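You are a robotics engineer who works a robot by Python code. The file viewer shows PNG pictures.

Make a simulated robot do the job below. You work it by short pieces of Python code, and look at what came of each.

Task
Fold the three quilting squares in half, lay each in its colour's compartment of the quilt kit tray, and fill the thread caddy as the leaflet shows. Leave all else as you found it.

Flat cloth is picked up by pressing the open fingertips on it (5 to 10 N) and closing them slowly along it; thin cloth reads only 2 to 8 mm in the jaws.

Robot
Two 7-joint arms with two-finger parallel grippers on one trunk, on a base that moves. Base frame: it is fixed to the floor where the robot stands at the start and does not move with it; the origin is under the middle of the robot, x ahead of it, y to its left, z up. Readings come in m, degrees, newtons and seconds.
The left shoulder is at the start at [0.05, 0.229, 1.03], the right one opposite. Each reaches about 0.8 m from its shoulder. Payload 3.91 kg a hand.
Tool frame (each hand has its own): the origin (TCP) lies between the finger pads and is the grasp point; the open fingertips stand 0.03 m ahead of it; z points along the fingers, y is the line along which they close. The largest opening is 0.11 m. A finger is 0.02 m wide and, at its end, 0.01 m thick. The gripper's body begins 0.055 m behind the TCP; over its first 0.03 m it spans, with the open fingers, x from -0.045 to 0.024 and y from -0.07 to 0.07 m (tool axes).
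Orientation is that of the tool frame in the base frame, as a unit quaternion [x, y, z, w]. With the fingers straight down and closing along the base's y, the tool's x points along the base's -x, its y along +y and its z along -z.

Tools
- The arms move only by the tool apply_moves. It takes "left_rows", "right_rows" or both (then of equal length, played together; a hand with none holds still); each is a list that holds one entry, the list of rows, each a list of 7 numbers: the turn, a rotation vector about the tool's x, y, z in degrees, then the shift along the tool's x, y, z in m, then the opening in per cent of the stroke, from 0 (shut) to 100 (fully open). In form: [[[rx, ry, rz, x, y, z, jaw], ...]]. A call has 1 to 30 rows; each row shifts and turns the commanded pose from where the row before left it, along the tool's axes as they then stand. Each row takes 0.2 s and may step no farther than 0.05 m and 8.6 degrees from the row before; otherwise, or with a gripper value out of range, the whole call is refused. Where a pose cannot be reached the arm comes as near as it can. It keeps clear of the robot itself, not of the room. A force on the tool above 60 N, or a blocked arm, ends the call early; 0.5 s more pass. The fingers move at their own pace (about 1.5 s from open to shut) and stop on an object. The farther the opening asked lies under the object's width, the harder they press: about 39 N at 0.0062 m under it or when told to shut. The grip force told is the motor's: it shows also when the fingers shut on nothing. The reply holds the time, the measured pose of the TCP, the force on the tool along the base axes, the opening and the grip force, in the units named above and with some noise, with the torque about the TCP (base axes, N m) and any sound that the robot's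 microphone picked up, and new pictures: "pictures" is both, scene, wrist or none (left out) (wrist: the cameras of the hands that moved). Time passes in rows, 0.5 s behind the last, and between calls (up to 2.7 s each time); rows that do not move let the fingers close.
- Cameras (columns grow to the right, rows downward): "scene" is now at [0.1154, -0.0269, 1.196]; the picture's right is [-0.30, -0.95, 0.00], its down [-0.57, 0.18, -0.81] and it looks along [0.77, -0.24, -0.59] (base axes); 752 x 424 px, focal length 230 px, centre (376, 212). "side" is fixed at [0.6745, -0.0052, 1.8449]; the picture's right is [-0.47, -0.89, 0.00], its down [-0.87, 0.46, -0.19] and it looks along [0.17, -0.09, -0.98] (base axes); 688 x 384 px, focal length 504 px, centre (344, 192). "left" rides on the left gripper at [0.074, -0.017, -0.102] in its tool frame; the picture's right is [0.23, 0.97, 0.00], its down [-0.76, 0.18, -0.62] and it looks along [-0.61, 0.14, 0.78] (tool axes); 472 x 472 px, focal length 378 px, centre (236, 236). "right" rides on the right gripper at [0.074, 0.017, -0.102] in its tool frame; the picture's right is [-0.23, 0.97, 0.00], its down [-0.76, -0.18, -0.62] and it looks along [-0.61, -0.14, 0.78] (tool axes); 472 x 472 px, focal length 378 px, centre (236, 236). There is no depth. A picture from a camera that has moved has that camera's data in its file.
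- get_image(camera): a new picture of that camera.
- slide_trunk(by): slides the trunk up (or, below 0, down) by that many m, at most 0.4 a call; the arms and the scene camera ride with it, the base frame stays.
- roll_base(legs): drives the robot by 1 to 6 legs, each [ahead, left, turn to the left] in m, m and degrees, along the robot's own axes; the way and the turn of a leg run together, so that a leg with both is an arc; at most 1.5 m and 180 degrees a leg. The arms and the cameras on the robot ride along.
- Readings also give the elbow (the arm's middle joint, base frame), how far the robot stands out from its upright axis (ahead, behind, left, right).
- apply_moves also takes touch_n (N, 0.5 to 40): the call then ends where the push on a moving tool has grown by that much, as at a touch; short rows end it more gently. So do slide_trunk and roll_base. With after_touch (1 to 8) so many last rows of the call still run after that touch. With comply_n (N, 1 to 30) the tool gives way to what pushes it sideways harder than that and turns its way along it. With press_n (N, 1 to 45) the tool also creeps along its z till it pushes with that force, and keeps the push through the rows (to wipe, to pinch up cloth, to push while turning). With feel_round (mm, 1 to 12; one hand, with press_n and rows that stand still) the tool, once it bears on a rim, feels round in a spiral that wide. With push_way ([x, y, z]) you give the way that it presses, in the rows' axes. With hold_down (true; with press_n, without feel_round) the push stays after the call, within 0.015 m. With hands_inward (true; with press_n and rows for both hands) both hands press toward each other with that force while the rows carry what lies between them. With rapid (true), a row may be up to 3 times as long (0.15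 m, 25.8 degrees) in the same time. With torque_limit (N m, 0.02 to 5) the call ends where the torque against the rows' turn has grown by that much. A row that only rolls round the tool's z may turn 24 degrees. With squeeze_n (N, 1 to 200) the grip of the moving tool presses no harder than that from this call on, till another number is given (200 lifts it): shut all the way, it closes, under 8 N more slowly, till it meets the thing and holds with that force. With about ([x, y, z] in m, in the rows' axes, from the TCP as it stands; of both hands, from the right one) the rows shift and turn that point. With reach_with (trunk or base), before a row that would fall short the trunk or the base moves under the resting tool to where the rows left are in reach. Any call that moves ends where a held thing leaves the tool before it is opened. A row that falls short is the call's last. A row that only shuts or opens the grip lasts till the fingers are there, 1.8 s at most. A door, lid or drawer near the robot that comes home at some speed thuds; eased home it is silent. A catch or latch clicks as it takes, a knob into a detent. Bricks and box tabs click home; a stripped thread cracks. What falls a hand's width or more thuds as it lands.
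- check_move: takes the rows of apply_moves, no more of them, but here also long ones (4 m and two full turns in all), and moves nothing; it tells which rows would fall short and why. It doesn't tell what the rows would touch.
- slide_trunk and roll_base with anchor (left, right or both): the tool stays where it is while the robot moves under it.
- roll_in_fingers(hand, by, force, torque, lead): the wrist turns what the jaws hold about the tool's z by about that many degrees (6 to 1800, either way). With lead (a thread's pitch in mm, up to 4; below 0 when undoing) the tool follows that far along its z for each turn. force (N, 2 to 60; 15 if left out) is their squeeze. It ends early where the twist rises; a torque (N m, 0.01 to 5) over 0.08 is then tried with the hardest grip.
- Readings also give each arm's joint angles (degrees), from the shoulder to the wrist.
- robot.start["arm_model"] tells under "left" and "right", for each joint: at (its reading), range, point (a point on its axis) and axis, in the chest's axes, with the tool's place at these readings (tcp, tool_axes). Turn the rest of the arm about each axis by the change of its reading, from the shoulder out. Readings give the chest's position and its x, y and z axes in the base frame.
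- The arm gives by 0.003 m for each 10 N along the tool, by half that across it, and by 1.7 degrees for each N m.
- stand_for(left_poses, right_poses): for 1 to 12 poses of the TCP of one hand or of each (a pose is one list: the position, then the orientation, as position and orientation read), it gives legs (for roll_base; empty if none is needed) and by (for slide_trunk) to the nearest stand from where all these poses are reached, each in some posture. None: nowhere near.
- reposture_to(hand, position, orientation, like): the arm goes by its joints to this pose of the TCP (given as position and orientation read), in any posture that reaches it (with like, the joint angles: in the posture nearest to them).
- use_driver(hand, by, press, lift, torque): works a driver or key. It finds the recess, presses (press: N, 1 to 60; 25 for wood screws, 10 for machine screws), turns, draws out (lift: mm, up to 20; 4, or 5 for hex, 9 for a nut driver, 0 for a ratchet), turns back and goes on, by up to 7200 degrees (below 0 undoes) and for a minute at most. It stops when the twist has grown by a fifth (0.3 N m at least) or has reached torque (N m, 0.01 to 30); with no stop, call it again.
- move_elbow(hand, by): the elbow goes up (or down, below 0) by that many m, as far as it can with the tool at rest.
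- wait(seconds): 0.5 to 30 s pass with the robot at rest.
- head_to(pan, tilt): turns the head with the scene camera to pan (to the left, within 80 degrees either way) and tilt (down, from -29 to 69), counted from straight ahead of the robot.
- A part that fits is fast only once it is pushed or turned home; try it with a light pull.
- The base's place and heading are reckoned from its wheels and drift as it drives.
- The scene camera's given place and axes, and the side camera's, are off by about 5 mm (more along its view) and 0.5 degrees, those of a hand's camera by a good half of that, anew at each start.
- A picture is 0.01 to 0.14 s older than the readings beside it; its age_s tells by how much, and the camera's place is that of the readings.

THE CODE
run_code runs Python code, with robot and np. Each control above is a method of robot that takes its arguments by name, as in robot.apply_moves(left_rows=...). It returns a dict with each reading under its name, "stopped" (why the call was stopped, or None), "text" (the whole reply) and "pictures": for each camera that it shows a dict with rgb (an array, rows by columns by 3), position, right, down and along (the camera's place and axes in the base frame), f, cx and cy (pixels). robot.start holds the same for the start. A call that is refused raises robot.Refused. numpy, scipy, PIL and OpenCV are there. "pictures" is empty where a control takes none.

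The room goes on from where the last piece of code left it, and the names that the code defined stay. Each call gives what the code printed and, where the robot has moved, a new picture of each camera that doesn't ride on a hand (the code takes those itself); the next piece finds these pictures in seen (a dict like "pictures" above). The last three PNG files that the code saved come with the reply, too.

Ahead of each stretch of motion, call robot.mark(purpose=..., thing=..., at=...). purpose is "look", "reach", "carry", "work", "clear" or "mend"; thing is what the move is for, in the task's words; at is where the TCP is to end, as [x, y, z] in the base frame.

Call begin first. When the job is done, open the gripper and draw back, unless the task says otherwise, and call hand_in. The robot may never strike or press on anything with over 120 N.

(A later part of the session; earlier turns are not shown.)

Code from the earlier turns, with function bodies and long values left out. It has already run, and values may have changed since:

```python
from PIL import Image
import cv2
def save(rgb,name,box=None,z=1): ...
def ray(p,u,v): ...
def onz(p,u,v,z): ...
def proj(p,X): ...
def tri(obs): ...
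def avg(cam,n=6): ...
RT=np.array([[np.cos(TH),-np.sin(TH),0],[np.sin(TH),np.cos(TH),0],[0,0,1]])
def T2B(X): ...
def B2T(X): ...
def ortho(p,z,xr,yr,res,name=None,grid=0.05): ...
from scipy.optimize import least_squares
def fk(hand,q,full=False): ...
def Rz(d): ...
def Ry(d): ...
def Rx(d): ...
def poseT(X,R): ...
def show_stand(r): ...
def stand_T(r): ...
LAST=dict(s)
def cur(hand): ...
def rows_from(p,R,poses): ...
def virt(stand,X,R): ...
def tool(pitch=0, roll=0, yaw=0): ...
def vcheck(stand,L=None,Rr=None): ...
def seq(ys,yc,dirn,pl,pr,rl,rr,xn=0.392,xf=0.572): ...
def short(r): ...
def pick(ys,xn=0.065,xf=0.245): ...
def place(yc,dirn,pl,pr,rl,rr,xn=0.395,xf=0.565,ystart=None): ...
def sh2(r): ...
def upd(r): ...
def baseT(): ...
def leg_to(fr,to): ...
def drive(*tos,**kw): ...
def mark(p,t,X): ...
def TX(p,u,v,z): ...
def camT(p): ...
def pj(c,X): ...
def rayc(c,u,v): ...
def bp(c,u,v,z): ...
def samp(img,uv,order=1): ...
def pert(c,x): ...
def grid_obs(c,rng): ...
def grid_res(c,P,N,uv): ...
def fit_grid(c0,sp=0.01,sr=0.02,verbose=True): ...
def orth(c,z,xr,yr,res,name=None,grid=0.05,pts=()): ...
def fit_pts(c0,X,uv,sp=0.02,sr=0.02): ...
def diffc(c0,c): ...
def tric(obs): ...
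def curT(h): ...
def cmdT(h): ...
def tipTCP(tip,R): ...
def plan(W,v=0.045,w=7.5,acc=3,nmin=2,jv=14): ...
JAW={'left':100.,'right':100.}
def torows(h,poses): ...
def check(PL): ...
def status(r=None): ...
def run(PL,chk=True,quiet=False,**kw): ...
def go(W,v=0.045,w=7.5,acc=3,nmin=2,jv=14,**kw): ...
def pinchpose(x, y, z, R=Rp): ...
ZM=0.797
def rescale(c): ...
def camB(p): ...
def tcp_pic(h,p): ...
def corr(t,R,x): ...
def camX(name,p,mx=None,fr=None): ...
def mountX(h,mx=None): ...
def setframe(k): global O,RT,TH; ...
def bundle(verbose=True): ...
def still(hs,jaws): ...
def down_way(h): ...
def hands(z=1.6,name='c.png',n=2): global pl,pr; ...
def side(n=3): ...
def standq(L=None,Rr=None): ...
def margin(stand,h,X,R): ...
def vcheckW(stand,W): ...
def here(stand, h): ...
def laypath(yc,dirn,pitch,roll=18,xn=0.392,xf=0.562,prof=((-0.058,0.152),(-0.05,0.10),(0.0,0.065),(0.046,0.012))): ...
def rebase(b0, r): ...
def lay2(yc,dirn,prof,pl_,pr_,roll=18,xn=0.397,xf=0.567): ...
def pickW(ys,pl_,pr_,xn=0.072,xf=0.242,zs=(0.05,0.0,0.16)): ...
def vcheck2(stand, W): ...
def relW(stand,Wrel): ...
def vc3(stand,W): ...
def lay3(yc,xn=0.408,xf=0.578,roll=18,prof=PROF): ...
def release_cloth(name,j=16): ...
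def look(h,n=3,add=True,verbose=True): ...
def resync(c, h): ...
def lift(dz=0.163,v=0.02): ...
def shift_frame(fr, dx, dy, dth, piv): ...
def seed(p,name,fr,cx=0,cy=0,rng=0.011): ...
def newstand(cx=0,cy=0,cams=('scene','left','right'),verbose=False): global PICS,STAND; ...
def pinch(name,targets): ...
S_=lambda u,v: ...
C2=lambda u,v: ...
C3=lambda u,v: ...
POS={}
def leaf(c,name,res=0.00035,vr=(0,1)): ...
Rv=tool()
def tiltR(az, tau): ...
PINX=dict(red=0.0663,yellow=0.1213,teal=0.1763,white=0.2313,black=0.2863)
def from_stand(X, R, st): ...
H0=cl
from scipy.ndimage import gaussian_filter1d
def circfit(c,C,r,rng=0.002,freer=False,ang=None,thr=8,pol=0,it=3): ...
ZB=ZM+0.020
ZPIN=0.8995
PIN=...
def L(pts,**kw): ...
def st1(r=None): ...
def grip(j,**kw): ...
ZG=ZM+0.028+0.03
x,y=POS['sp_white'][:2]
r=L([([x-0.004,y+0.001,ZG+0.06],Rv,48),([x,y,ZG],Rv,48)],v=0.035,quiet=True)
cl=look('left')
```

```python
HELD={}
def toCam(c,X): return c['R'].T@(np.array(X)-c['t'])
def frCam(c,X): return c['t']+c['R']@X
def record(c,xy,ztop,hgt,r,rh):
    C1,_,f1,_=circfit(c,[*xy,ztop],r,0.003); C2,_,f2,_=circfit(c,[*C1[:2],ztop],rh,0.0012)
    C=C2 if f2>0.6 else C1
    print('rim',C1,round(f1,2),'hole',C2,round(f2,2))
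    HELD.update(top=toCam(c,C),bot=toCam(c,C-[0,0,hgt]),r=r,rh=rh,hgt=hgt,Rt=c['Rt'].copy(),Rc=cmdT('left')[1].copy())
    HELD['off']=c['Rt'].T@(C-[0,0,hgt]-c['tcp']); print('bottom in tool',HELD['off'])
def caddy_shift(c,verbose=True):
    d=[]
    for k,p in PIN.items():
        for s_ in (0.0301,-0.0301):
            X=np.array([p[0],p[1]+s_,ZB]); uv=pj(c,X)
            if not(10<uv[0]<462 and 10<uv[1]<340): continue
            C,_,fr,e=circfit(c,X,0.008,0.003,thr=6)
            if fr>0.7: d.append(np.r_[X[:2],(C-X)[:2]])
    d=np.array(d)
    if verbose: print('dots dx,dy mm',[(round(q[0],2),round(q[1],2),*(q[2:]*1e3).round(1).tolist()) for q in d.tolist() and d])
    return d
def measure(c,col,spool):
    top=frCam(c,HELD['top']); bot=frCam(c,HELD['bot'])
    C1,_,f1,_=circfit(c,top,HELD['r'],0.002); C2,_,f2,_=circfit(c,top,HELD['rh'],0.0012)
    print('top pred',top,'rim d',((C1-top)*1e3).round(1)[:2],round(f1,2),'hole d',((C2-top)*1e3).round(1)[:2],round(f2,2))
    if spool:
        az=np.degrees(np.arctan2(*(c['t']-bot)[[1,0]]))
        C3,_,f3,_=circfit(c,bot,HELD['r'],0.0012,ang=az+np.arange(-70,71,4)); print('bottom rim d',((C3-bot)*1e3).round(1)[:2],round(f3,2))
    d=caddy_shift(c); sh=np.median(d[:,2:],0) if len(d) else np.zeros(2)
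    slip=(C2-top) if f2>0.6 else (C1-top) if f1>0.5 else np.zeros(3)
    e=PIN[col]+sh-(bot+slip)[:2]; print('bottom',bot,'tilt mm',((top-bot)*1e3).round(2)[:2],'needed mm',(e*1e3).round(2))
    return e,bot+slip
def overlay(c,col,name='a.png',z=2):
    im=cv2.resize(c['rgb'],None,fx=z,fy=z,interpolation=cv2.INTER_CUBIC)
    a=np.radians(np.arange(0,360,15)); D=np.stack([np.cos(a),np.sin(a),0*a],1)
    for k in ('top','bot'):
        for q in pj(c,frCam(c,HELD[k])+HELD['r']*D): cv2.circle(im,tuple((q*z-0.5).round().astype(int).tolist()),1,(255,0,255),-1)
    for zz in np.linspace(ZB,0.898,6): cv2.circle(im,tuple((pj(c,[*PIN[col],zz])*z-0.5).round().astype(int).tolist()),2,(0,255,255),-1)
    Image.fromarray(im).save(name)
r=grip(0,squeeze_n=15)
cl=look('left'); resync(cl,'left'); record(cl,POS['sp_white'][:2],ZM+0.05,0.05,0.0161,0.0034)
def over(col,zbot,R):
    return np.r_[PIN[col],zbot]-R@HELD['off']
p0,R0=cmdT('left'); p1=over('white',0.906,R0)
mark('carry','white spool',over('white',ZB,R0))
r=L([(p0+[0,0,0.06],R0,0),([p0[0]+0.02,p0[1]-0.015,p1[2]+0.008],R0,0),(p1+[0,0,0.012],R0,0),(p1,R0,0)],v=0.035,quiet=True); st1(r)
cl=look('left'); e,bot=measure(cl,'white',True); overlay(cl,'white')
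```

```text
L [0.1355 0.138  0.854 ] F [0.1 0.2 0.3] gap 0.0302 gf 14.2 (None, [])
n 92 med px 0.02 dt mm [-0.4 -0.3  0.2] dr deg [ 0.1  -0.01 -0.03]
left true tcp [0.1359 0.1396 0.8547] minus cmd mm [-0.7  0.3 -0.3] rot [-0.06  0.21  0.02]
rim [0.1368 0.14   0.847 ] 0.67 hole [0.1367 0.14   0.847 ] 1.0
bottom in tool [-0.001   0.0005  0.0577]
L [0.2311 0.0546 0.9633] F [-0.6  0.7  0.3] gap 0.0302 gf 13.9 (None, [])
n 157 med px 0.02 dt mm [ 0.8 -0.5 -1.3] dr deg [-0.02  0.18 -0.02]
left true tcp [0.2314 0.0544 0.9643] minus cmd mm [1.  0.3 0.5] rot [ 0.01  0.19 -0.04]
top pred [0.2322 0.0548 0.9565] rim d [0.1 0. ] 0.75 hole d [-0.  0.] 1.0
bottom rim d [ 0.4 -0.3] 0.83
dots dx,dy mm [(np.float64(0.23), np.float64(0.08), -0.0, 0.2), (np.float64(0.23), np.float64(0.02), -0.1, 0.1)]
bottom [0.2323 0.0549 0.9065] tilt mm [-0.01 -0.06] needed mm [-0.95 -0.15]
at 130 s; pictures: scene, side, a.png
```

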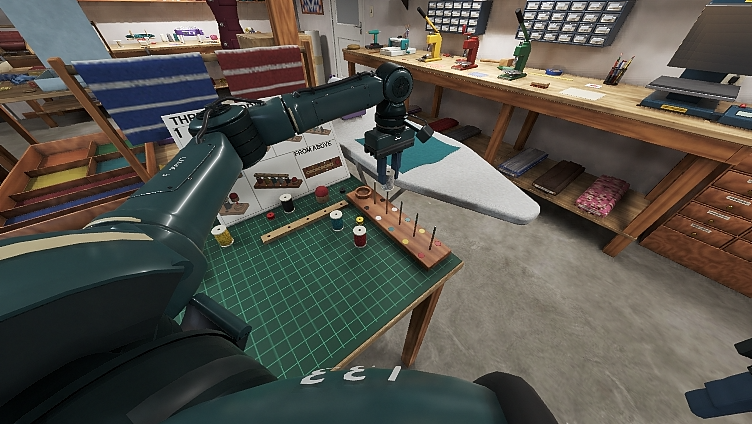

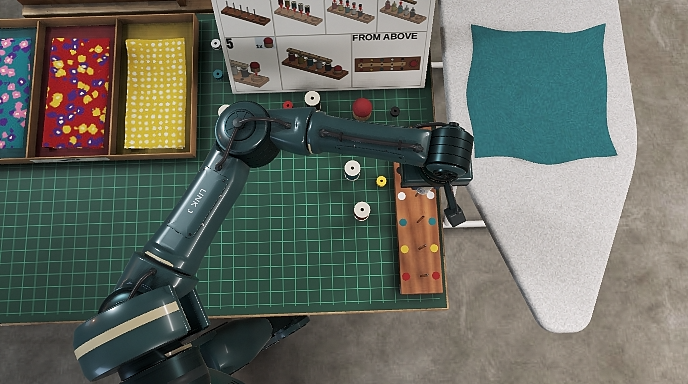

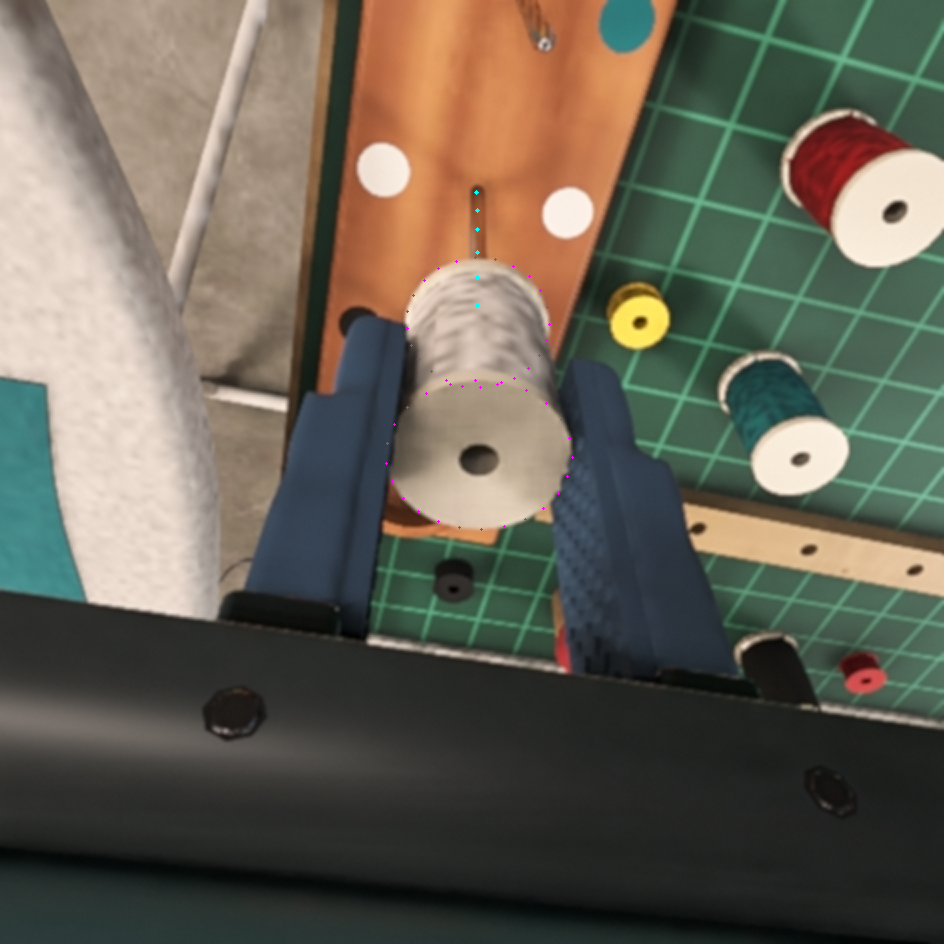

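```python
def insert(e,bot,zseat,tn=4,extra=0.0008):
    p,R=cmdT('left'); q=p+[e[0],e[1],0]; dz=zseat-extra-bot[2]
    n=max(2,int(np.ceil(abs(dz+0.004)/0.02)))
    ps=[(q+[0,0,-0.004],R,0)]+[(q+[0,0,z],R,0) for z in np.linspace(-0.004,dz,n+1)[1:]]
    r=run({'left':ps},touch_n=tn,quiet=True); st1(r)
    c=look('left',verbose=False); resync(c,'left')
    b=frCam(c,HELD['bot']); print('bottom now',b,'above seat mm',round((b[2]-zseat)*1e3,1))
    return c,b
cl,b_=insert(e,bot,ZB); caddy_shift(cl); overlay(cl,'white')
```

```text
L [0.2299 0.0531 0.8735] F [-0.3  0.5  1.6] gap 0.0302 gf 13.7 (None, [])
bottom now [0.2308 0.0541 0.8166] above seat mm -0.4
dots dx,dy mm [(np.float64(0.23), np.float64(0.02), -0.2, 0.1)]
at 134 s; pictures: scene, side, a.png
```

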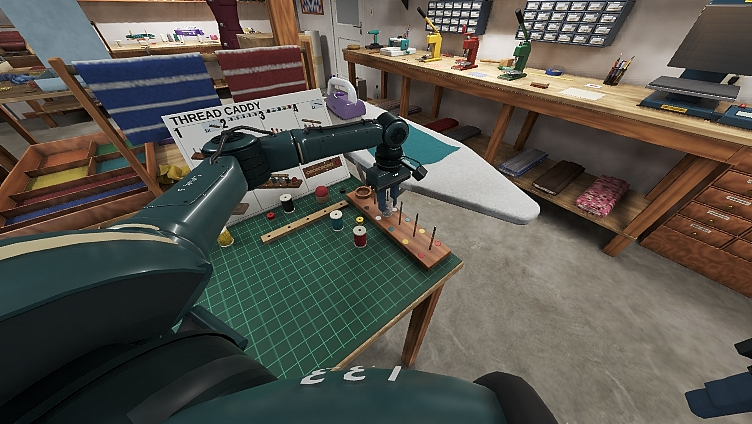

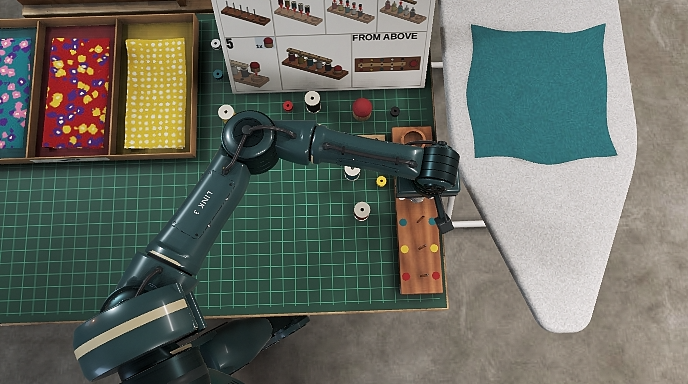

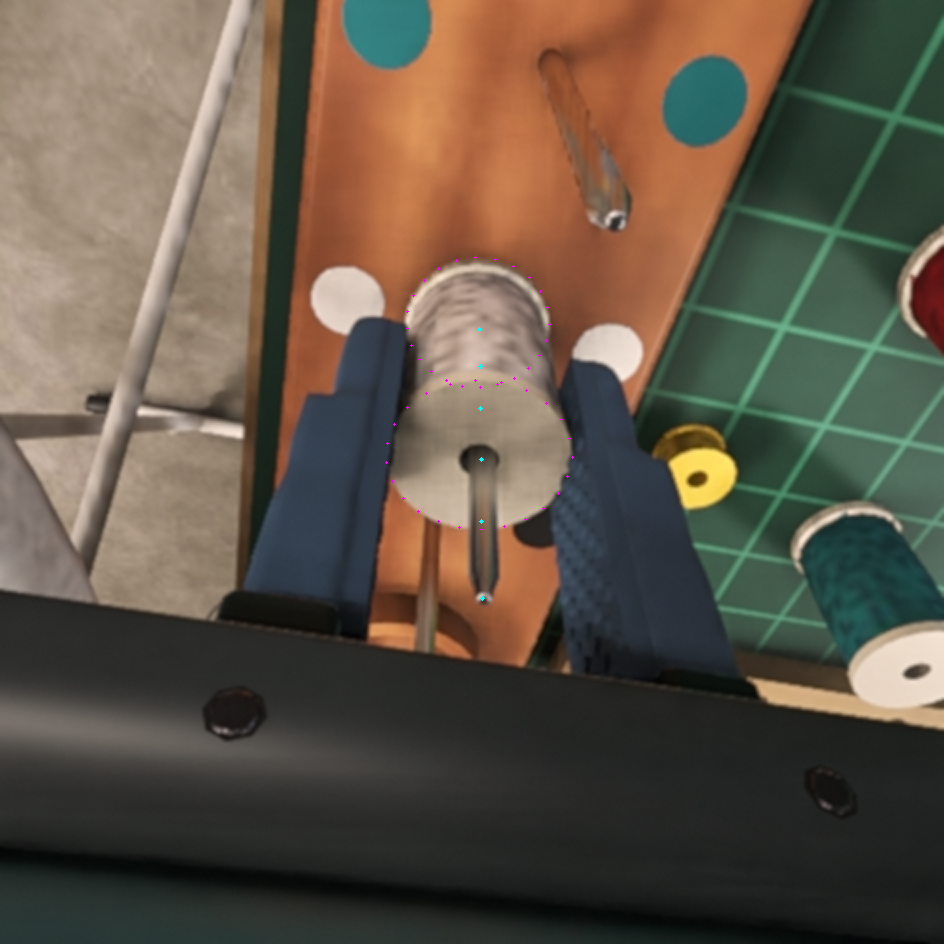

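```python
def release(name,j=46):
    p,R=cmdT('left'); mark('clear',name,p+[0,0,0.06]); run(still(['left'],[j]),chk=False,quiet=True)
def goto_grasp(name,target,R,j,ztravel=0.948,via=(),v=0.04):
    p,R0=cmdT('left'); mark('reach',name,target); t=np.array(target)
    pts=[]
    if p[2]<ztravel-0.012: pts+=[([p[0],p[1],ztravel-0.012],R0,JAW['left'])]
    dirn=(t-p)[:2]; n=np.linalg.norm(dirn); u=dirn/n
    pts+=[([*(p[:2]+u*min(0.03,n/3)),ztravel+0.004],R0,None)]+list(via)+[([*(t[:2]-u*min(0.012,n/4)),ztravel-0.008],R,j),([t[0],t[1],t[2]+0.035],R,j),(t,R,j)]
    r=L(pts,v=v,quiet=True); st1(r)
def carry_to(name,col,zseat,R=None,zbot=0.906,via=(),v=0.04):
    p0,R0=cmdT('left'); R=R0 if R is None else R; p1=over(col,zbot,R)
    mark('carry',name,over(col,zseat,R)); zt=p1[2]+0.012
    dirn=(p1-p0)[:2]; n=np.linalg.norm(dirn); u=dirn/n
    pts=[([p0[0],p0[1],p0[2]+0.055],R0,0),([*(p0[:2]+u*min(0.025,n/4)),zt],R0,0)]+list(via)+[([*(p1[:2]-u*0.006),zt],R,0),(p1,R,0)]
    r=L(pts,v=v,quiet=True); st1(r)
def take_spool(col,via=(),via2=()):
    global cl,e,bot
    x,y=POS['sp_'+col][:2]
    goto_grasp(col+' spool',[x,y,ZG],Rv,46,via=via)
    cl=look('left'); resync(cl,'left')
    C,_,f,_=circfit(cl,[x,y,ZM+0.05],0.0034,0.0015); dd=C[:2]-cl['tcp'][:2]; print('spool',C,f,'off mm',dd*1e3)
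    assert f>0.6 and np.abs(dd).max()<0.004
    grip(0,squeeze_n=15); assert 0.027<LAST['left_finger_gap']<0.034
    cl=look('left',verbose=False); resync(cl,'left'); record(cl,C[:2],ZM+0.05,0.05,0.0161,0.0034)
    carry_to(col+' spool',col,ZB,via=via2)
    cl=look('left'); e,bot=measure(cl,col,True); overlay(cl,col)
release('white spool'); take_spool('red')
```

```text
L [0.2011 0.1691 0.8526] F [0.1 0.  0. ] gap 0.051 gf 0.0 (None, [])
n 113 med px 0.02 dt mm [-1.1 -0.8 -0.1] dr deg [0.15 0.07 0.03]
left true tcp [0.2008 0.1691 0.8522] minus cmd mm [-0.   0.3 -2.8] rot [-0.01  0.22 -0.01]
spool [0.2009 0.1689 0.847 ] 1.0 off mm [ 0.1712 -0.1625]
L [0.2009 0.1682 0.8537] F [0.  0.  0.6] gap 0.0315 gf 13.9 (None, [])
rim [0.201  0.1695 0.847 ] 0.55 hole [0.2011 0.1696 0.847 ] 1.0
bottom in tool [-0.0001  0.0004  0.0558]
L [0.066  0.054  0.9626] F [ 0.7 -0.1  0.3] gap 0.0315 gf 15.0 (None, [])
n 248 med px 0.02 dt mm [ 1.1 -0.5  0.2] dr deg [0.04 0.   0.05]
left true tcp [0.0658 0.0553 0.9632] minus cmd mm [-0.1  1.   1.4] rot [-0.03  0.17  0.05]
top pred [0.0658 0.0557 0.9574] rim d [-0.1 -0. ] 0.73 hole d [0. 0.] 1.0
bottom rim d [ 0.  -0.2] 0.78
dots dx,dy mm [(np.float64(0.07), np.float64(0.08), 0.0, 0.1), (np.float64(0.18), np.float64(0.08), -6.1, -3.6)]
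bottom [0.0658 0.0557 0.9074] tilt mm [-0.04 -0.01] needed mm [-2.74 -2.7 ]
at 141 s; pictures: scene, side, a.png
```

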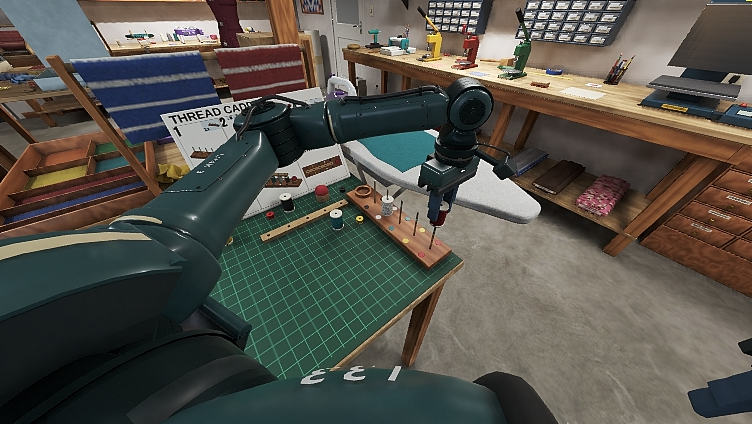

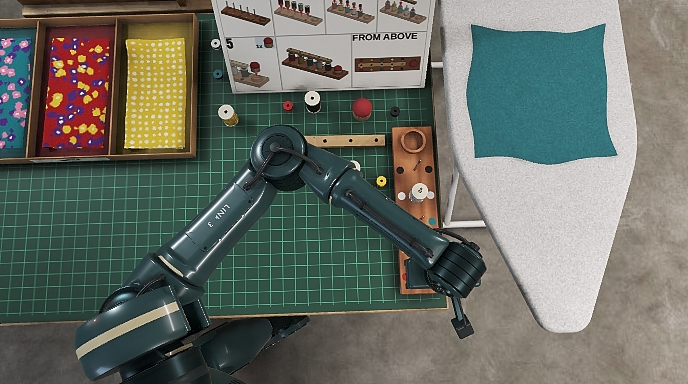

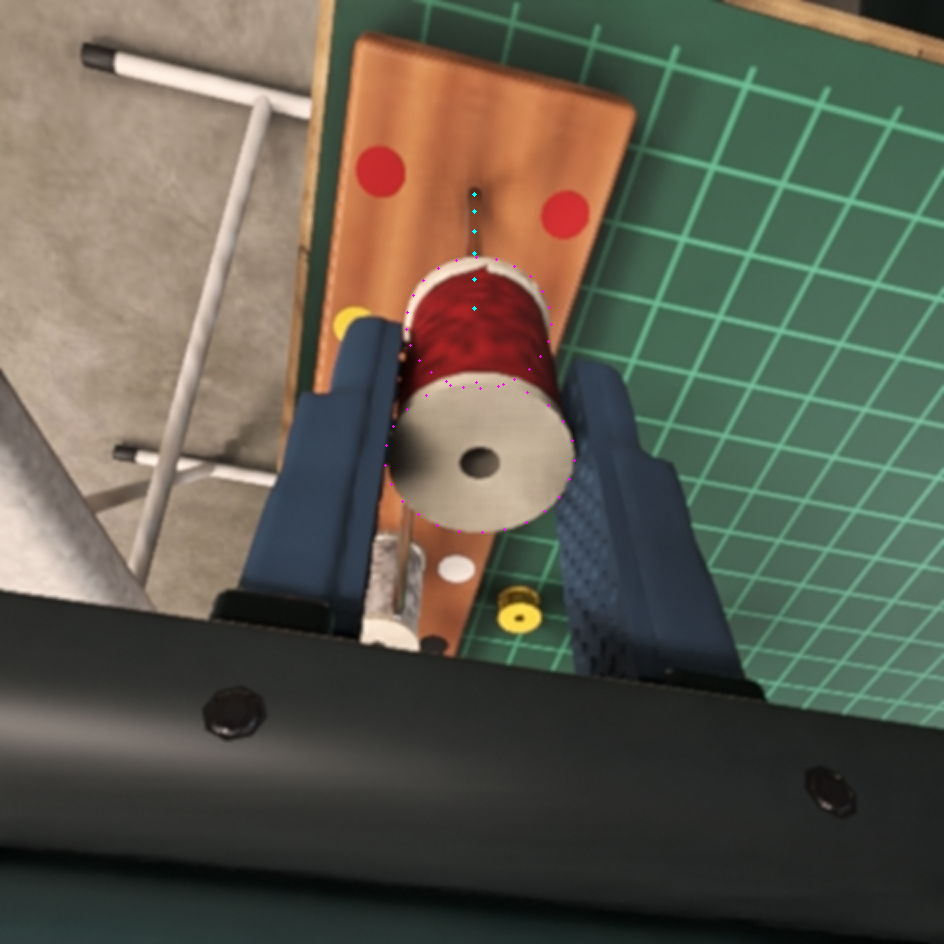

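```python
def caddy_shift(c,verbose=True):
    d=[]
    for k,p in PIN.items():
        for s_ in (0.0301,-0.0301):
            X=np.array([p[0],p[1]+s_,ZB]); uv=pj(c,X)
            if not(10<uv[0]<462 and 10<uv[1]<300): continue
            if 130<uv[0]<345 and uv[1]>170: continue
            C,_,fr,e=circfit(c,X,0.008,0.0018,thr=4)
            if fr>0.6: d.append(np.r_[X[:2],(C-X)[:2]])
    d=np.array(d)
    if verbose: print('dots',[[round(q[0],2),round(q[1],2),round(q[2]*1e3,1),round(q[3]*1e3,1)] for q in d.tolist()])
    return d[np.abs(d[:,2:]).max(1)<0.0025] if len(d) else d
e,bot=measure(cl,'red',True)
assert np.abs(e).max()<0.002
cl,b_=insert(e,bot,ZB); caddy_shift(cl); overlay(cl,'red','b.png')
assert abs(b_[2]-ZB)<0.0015
release('red spool'); take_spool('teal')
```

```text
top pred [0.0658 0.0557 0.9574] rim d [-0.1 -0. ] 0.73 hole d [0. 0.] 1.0
bottom rim d [ 0.  -0.2] 0.78
dots [[0.07, 0.08, -0.0, 0.1], [0.07, 0.02, -0.0, 0.3]]
bottom [0.0658 0.0557 0.9074] tilt mm [-0.04 -0.01] needed mm [ 0.27 -0.8 ]
L [0.0667 0.0529 0.8711] F [-0.4  0.6  2. ] gap 0.0315 gf 14.0 (None, [])
bottom now [0.0672 0.0534 0.8177] above seat mm 0.7
dots [[0.07, 0.02, 0.2, -0.4]]
L [0.2867 0.1864 0.8537] F [ 0.3 -0.3  0.3] gap 0.0505 gf 0.1 (None, [])
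n 94 med px 0.03 dt mm [-0.6 -1.2 -1.1] dr deg [-0.02  0.09  0.04]
left true tcp [0.2869 0.1854 0.8529] minus cmd mm [-0.4  0.2 -2.1] rot [ 0.16 -0.01 -0.02]
spool [0.2872 0.1853 0.847 ] 1.0 off mm [ 0.3344 -0.0493]
L [0.2866 0.1863 0.8537] F [-0.3  1.   0.2] gap 0.0308 gf 14.7 (None, [])
rim [0.2872 0.1862 0.847 ] 0.63 hole [0.2872 0.1862 0.847 ] 1.0
bottom in tool [-0.0002  0.0003  0.0561]
L [0.1748 0.0527 0.962 ] F [ 0.4  0.7 -0.2] gap 0.0309 gf 14.2 (None, [])
n 205 med px 0.02 dt mm [0.1 0.3 0.6] dr deg [-0.05 -0.05  0.04]
left true tcp [0.175  0.0532 0.9625] minus cmd mm [-1.1 -1.1  0.5] rot [ 0.17 -0.01  0.03]
top pred [0.1752 0.0536 0.9565] rim d [0. 0.] 0.75 hole d [0. 0.] 1.0
bottom rim d [0.1 0.1] 0.81
dots [[0.12, 0.08, -0.1, -0.3]]
bottom [0.1752 0.0537 0.9065] tilt mm [ 0.   -0.06] needed mm [0.93 0.62]
at 153 s; pictures: scene, side, b.png, a.png
```

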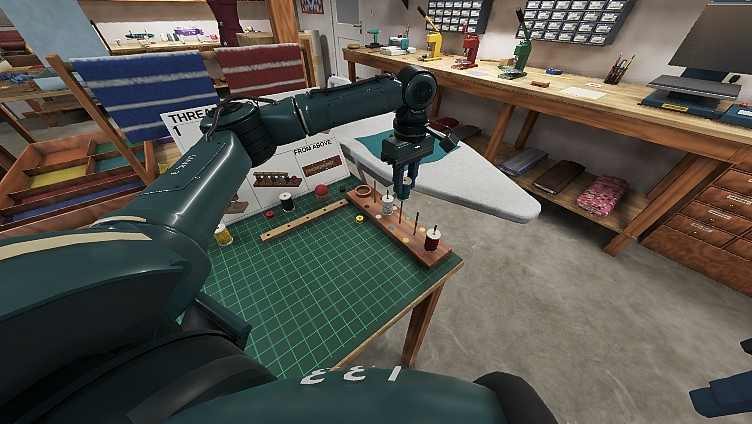

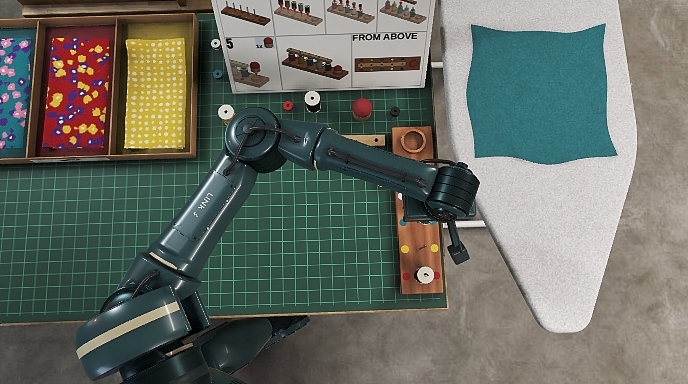

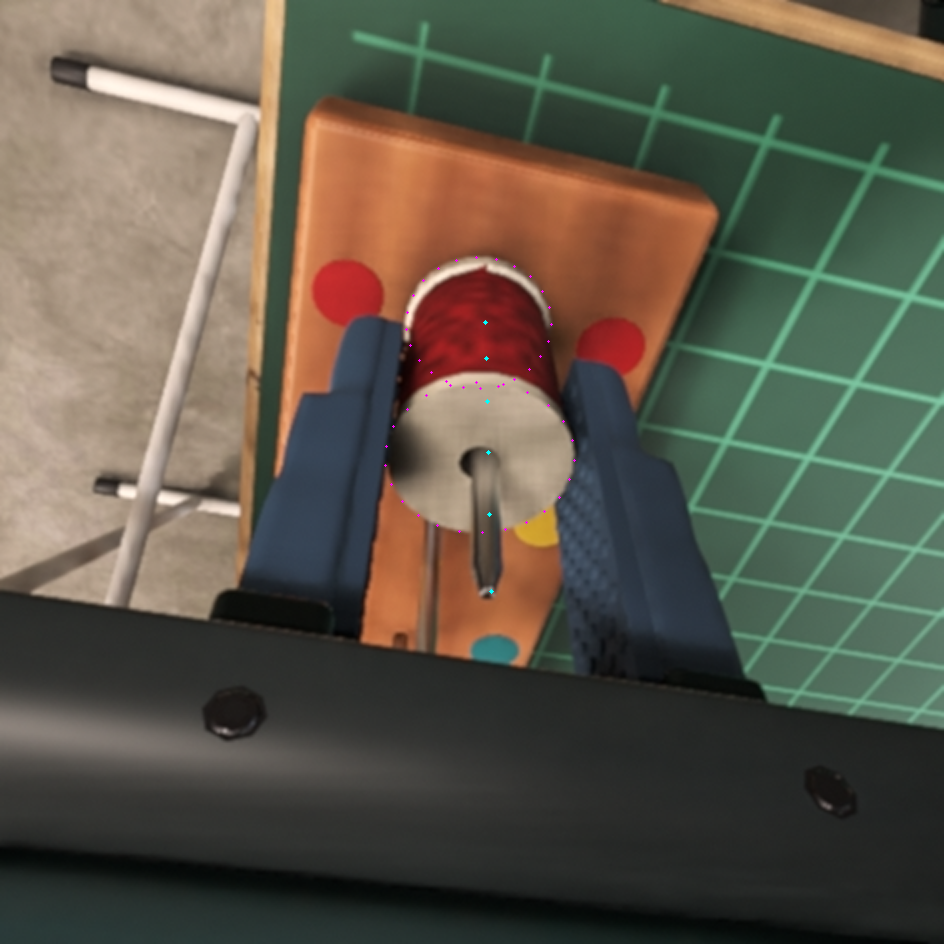

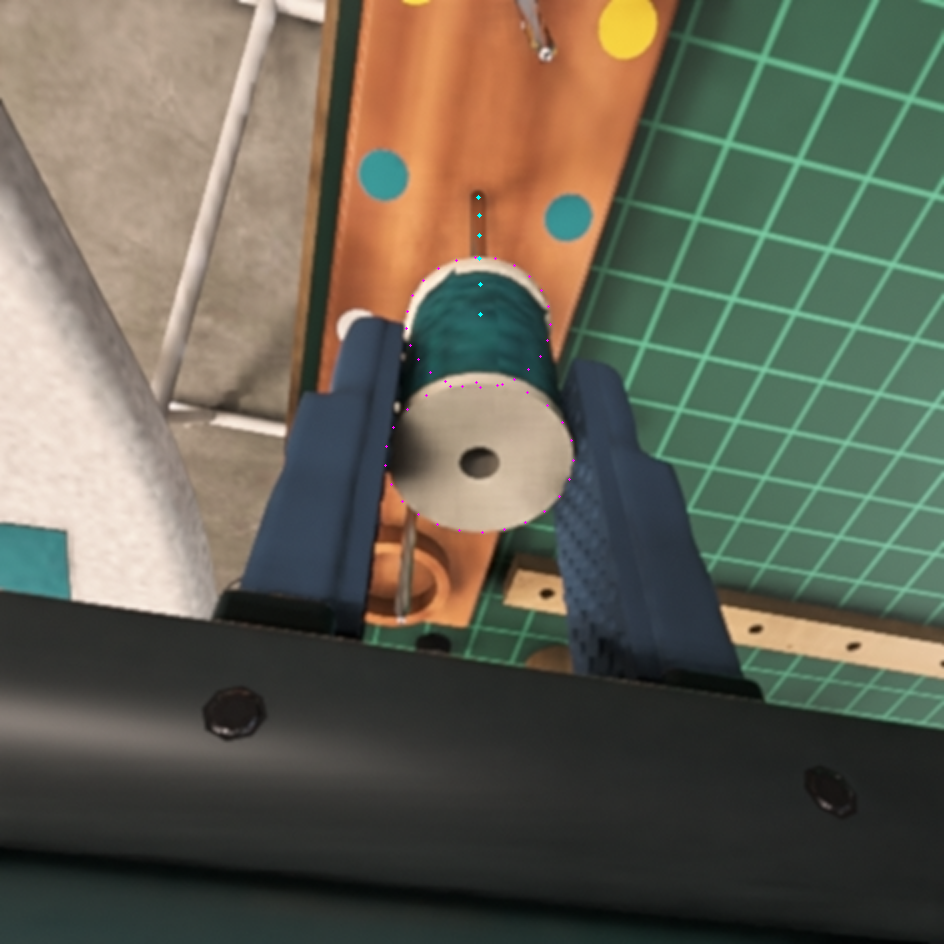

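```python
cl,b_=insert(e+[0,0.0005],bot,ZB); caddy_shift(cl); overlay(cl,'teal','b.png')
assert abs(b_[2]-ZB)<0.0015
release('teal spool'); take_spool('black')
```

```text
L [0.1765 0.0547 0.8739] F [0.2 0.4 2.5] gap 0.0309 gf 14.1 (None, [])
bottom now [0.1769 0.0551 0.8182] above seat mm 1.2
dots [[0.12, 0.08, -0.2, -0.3]]
L [0.4391 0.2618 0.8524] F [-0.3 -0.5 -0.2] gap 0.0511 gf 0.0 (None, [])
n 75 med px 0.04 dt mm [ 1.6 -0.7 -0.9] dr deg [-0.05  0.07  0.03]
left true tcp [0.4402 0.2624 0.8528] minus cmd mm [-0.1 -1.7 -2.2] rot [ 0.11 -0.03 -0.02]
spool [0.4405 0.2638 0.847 ] 1.0 off mm [0.2718 1.4392]
L [0.4391 0.2618 0.8525] F [-0.1  0.5  0.2] gap 0.031 gf 14.5 (None, [])
rim [0.4403 0.2629 0.847 ] 0.55 hole [0.4405 0.263  0.847 ] 1.0
bottom in tool [-0.0002  0.0003  0.0561]
L [0.2849 0.0555 0.9623] F [-1.1 -0.7 -1.2] gap 0.031 gf 14.3 (None, [])
n 152 med px 0.02 dt mm [1.4 0.1 1. ] dr deg [0.02 0.13 0.  ]
left true tcp [0.2863 0.0558 0.9631] minus cmd mm [0.1 1.6 1.1] rot [ 0.09 -0.09  0.04]
top pred [0.2866 0.0562 0.9571] rim d [ 0.1 -0. ] 0.77 hole d [-0. -0.] 1.0
bottom rim d [ 0.2 -0.3] 0.86
dots []
bottom [0.2866 0.0562 0.9071] tilt mm [-0.04 -0.04] needed mm [-0.23 -1.65]
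at 166 s; pictures: scene, side, b.png, a.png
```

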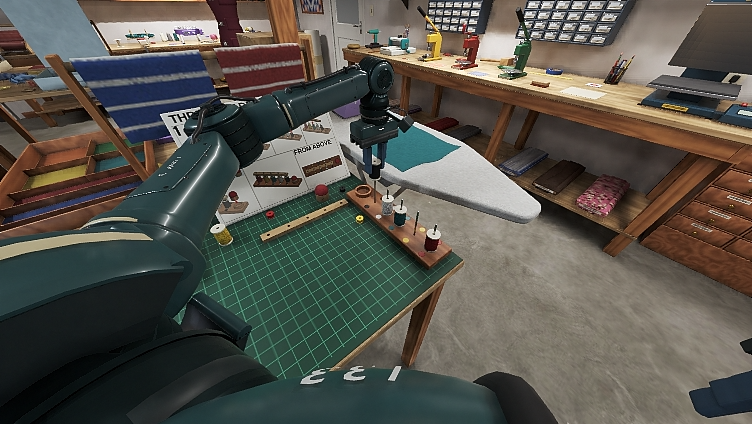

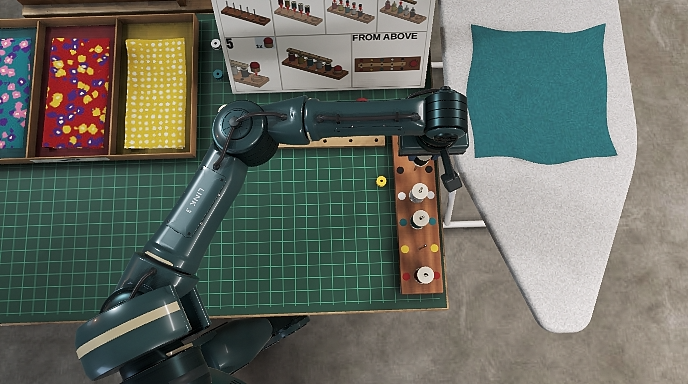

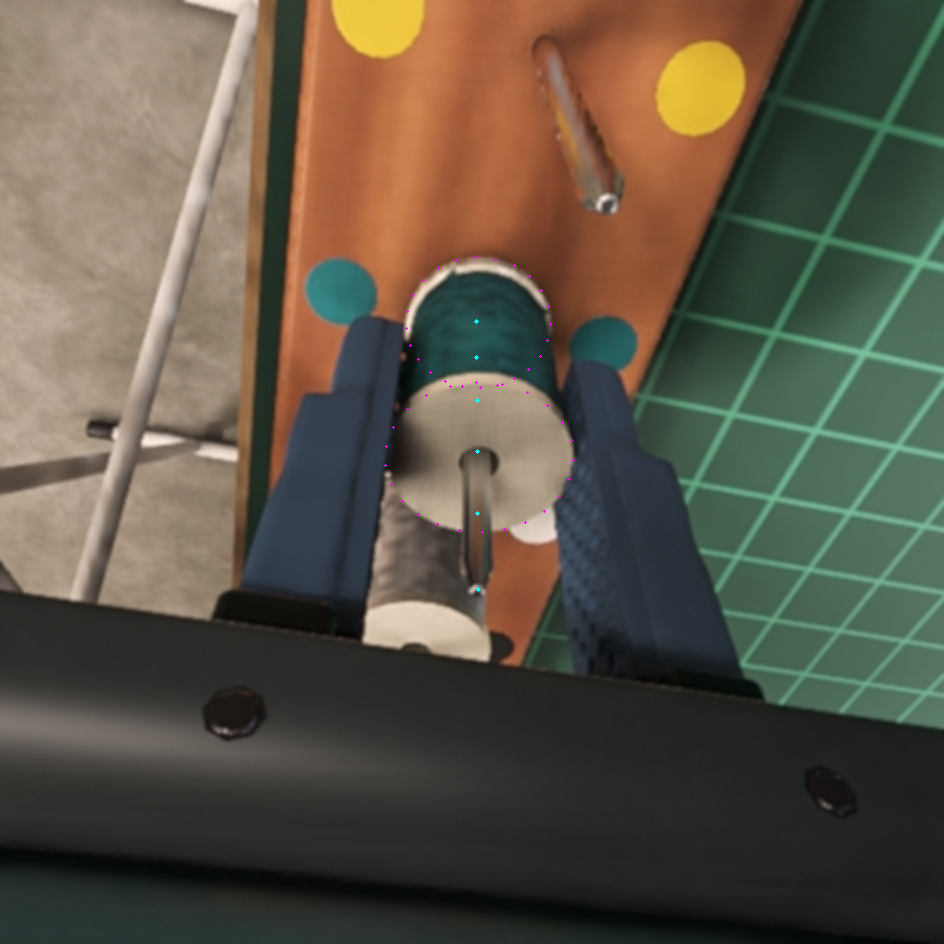

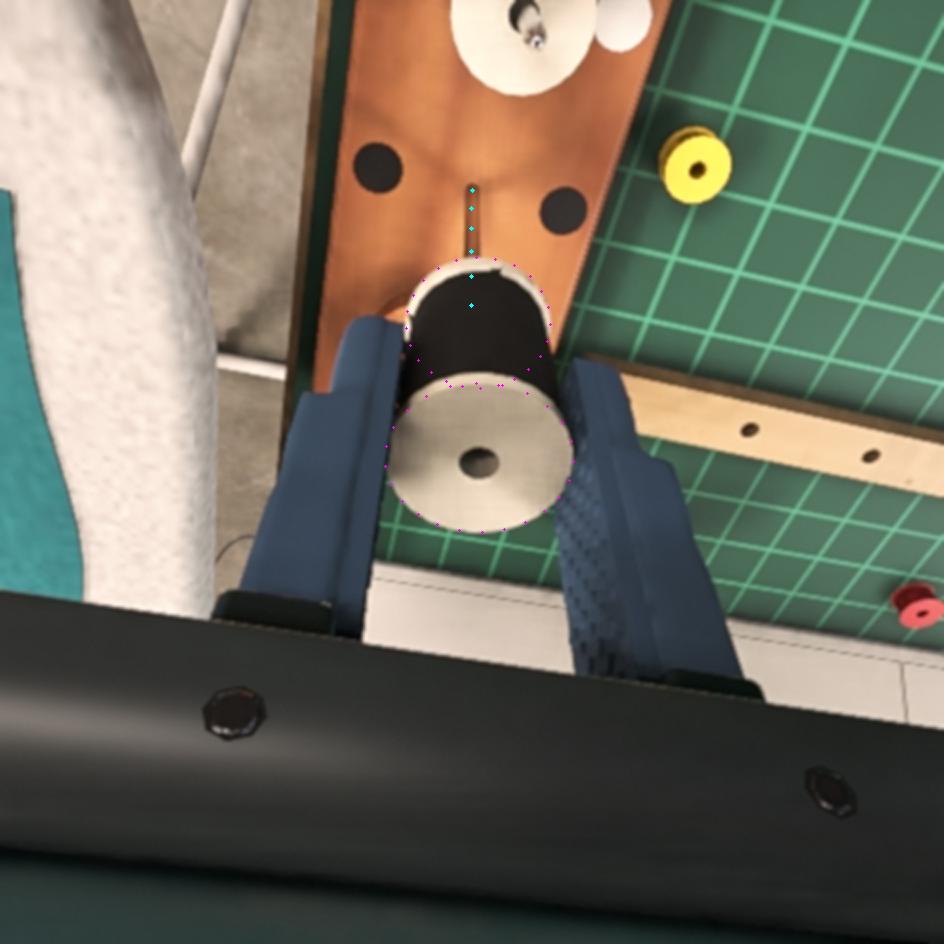

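```python
def caddy_shift(c,verbose=True):
    d=[]
    for k,p in PIN.items():
        for s_ in (0.0301,-0.0301):
            X=np.array([p[0],p[1]+s_,ZB]); uv=pj(c,X)
            if not(10<uv[0]<462 and 10<uv[1]<300): continue
            if 130<uv[0]<345 and uv[1]>185: continue
            C,r_,fr,e=circfit(c,X,0.008,0.0018,thr=4,freer=True)
            if fr>0.7 and abs(r_-0.008)<0.0007: d.append(np.r_[X[:2],(C-X)[:2]])
    d=np.array(d)
    if verbose: print('dots',[[round(q[0],2),round(q[1],2),round(q[2]*1e3,1),round(q[3]*1e3,1)] for q in d.tolist()])
    return d[np.abs(d[:,2:]).max(1)<0.0025] if len(d) else d
e,bot=measure(cl,'black',True); assert np.abs(e).max()<0.0025
cl,b_=insert(e+[0,0.0003],bot,ZB); caddy_shift(cl); overlay(cl,'black','b.png')
assert abs(b_[2]-ZB)<0.002
release('black spool'); take_spool('yellow')
```

```text
top pred [0.2866 0.0562 0.9571] rim d [ 0.1 -0. ] 0.77 hole d [-0. -0.] 1.0
bottom rim d [ 0.2 -0.3] 0.86
dots [[0.29, 0.08, -0.2, -0.0], [0.29, 0.02, -0.1, 0.1]]
bottom [0.2866 0.0562 0.9071] tilt mm [-0.04 -0.04] needed mm [-0.37 -1.61]
L [0.2857 0.0522 0.8712] F [-0.4 -0.6  1.9] gap 0.031 gf 14.2 ("stopped in row 6 (left hand): the force on the tool changed by as much as was asked; the commanded pose now lies on the row's line, as far along as the tool got", ["stopped in row 6 (left hand): the force on the tool changed by as much as was asked; the commanded pose now lies on the row's line, as far along as the tool got"])
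bottom now [0.2858 0.0536 0.817 ] above seat mm -0.0
dots [[0.29, 0.08, -0.1, -0.1], [0.29, 0.02, -0.0, 0.1]]
L [0.4157 0.4443 0.854 ] F [-0.6  0.7  0. ] gap 0.0512 gf 0.1 (None, [])
n 93 med px 0.02 dt mm [1.3 0.3 0.2] dr deg [ 0.03  0.03 -0.04]
left true tcp [0.4171 0.4455 0.8557] minus cmd mm [0.4 1.2 0.7] rot [ 0.18  0.16 -0.04]
spool [0.4163 0.4442 0.847 ] 1.0 off mm [-0.805 -1.349]
L [0.4157 0.4444 0.854 ] F [ 0.3 -0.3 -0.2] gap 0.0304 gf 12.5 (None, [])
rim [0.4164 0.4458 0.847 ] 0.6 hole [0.4164 0.4458 0.847 ] 1.0
bottom in tool [0.0007 0.0002 0.0584]
L [0.1195 0.0527 0.963 ] F [-0.1  0.2  0. ] gap 0.0304 gf 12.9 (None, [])
n 220 med px 0.01 dt mm [-0.2  0.9 -0.7] dr deg [-0.01  0.06 -0.04]
left true tcp [0.1209 0.0535 0.9642] minus cmd mm [-1.1 -0.8 -0.3] rot [0.2  0.1  0.01]
top pred [0.1201 0.0539 0.9557] rim d [0. 0.] 0.72 hole d [0. 0.] 1.0
bottom rim d [ 0.1 -0. ] 0.81
dots [[0.12, 0.08, -0.1, -0.4], [0.12, 0.02, 0.1, -0.4]]
bottom [0.1201 0.0539 0.9057] tilt mm [ 0.01 -0.02] needed mm [1.16 0.19]
at 180 s; pictures: scene, side, b.png, a.png
```

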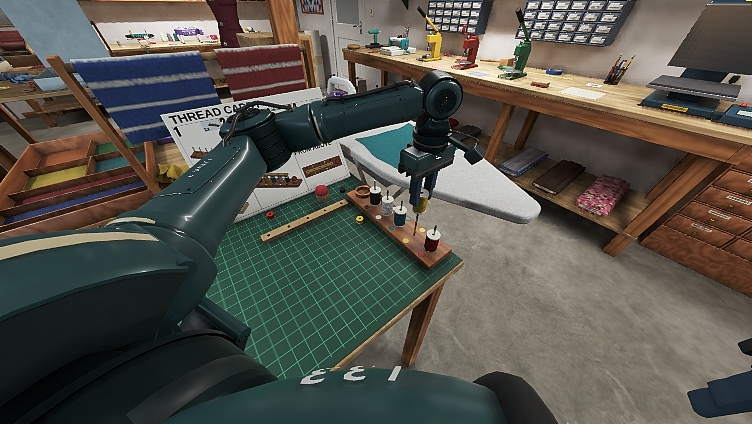

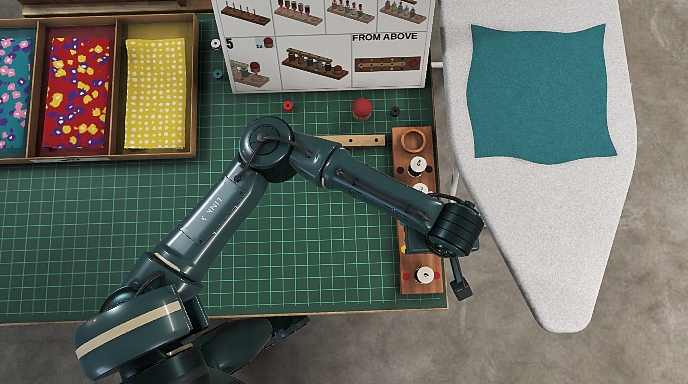

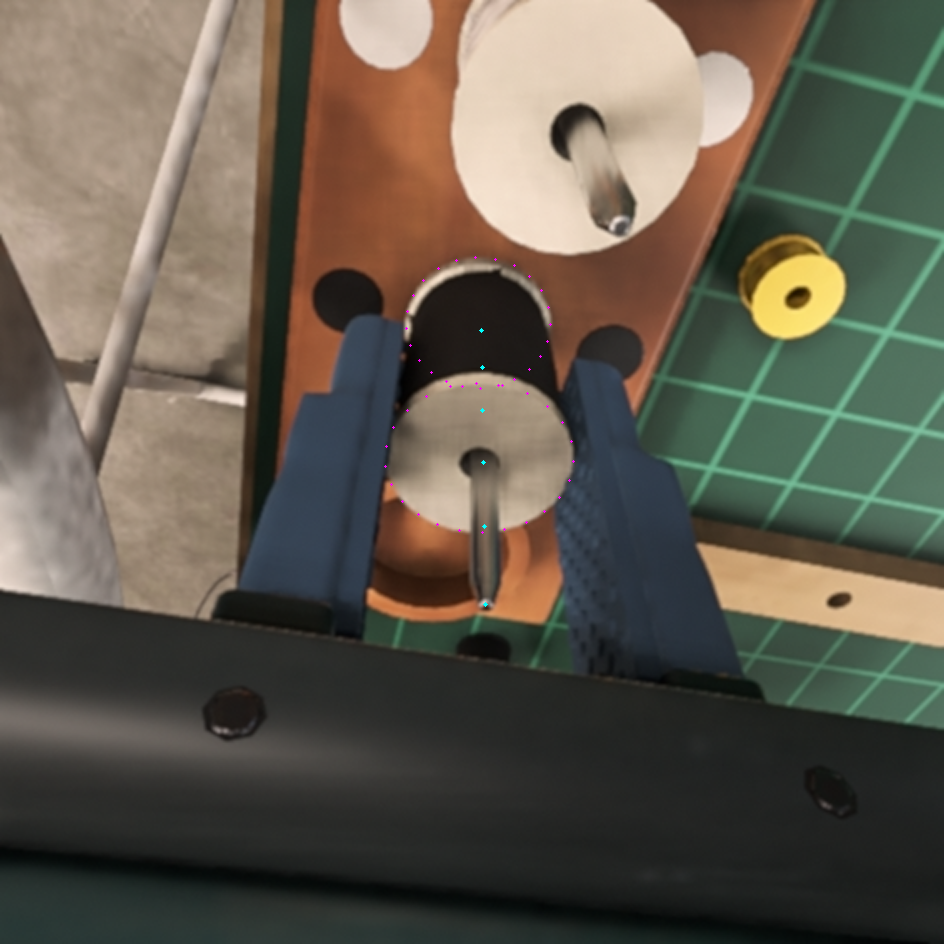

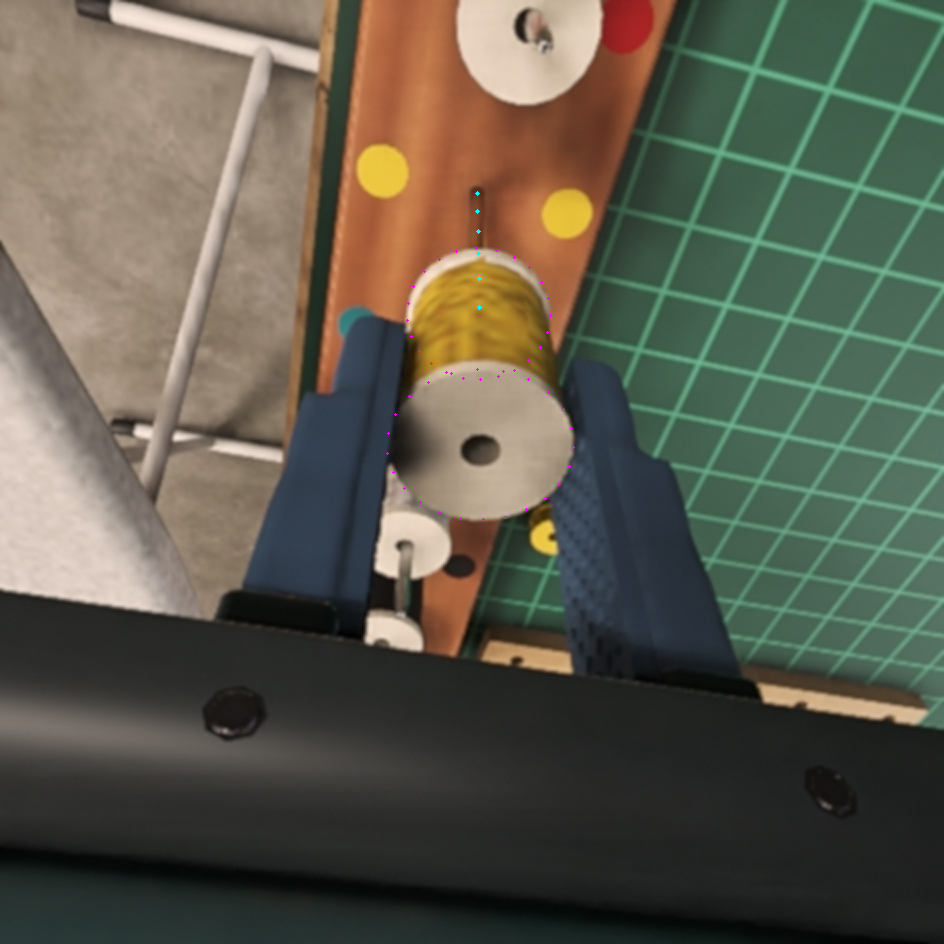

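```python
cl,b_=insert(e+[-0.0003,0.0003],bot,ZB); caddy_shift(cl); overlay(cl,'yellow','b.png')
assert abs(b_[2]-ZB)<0.002
HB=0.0117
def bob_tcp(xy,R,clear=0.0018):
    # pad middle round the bobbin, lowest finger corner just over the mat
    zt=ZM+clear+0.01*abs(R[2,0]); s_=(ZM+HB*0.55-zt)/R[2,2]
    tip=np.array([xy[0],xy[1],ZM+HB*0.55])-s_*R[:,2]; return tip-0.03*R[:,2]
def reach_bobbin(col,R,via=(),zt=0.948):
    global cl,Cb
    t=bob_tcp(POS['bo_'+col],R)
    goto_grasp(col+' bobbin',t+[0,0,0.014],R,34,ztravel=zt,via=via)
    cl=look('left'); resync(cl,'left')
    C1,r1,f1,_=circfit(cl,[*POS['bo_'+col][:2],ZM+HB],0.0103,0.002,freer=True,thr=3); Cb,r2,f2,_=circfit(cl,C1,0.003,0.0012,freer=True,thr=2)
    print('rim',C1,round(r1,4),round(f1,2),'hole',Cb,round(r2,4),round(f2,2),'was',POS['bo_'+col]); save(cl['rgb'],'a.png',None,2)
release('yellow spool')
reach_bobbin('yellow',tiltR(90,0),via=[([0.19,0.11,0.955],tiltR(135,0),40)])
```

```text
L [0.1217 0.0531 0.875 ] F [-0.5 -0.4 -0.4] gap 0.0304 gf 12.5 (None, [])
bottom now [0.1206 0.0548 0.8178] above seat mm 0.8
dots [[0.12, 0.08, 0.0, -0.3], [0.12, 0.02, 0.1, -0.4]]
L [0.2673 0.1234 0.8412] F [-0.2  0.5  0.3] gap 0.038 gf 0.0 (None, [])
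n 68 med px 0.03 dt mm [-0.4  0.4 -0.3] dr deg [ 0.02 -0.06  0.04]
left true tcp [0.2668 0.1244 0.8413] minus cmd mm [ 0.4  0.4 -1.5] rot [0.07 0.25 0.07]
rim [0.2665 0.1242 0.8087] 0.0104 1.0 hole [0.2665 0.1242 0.8087] 0.0028 1.0 was [0.2664 0.124  0.8083]
at 189 s; pictures: scene, side, b.png, a.png
```

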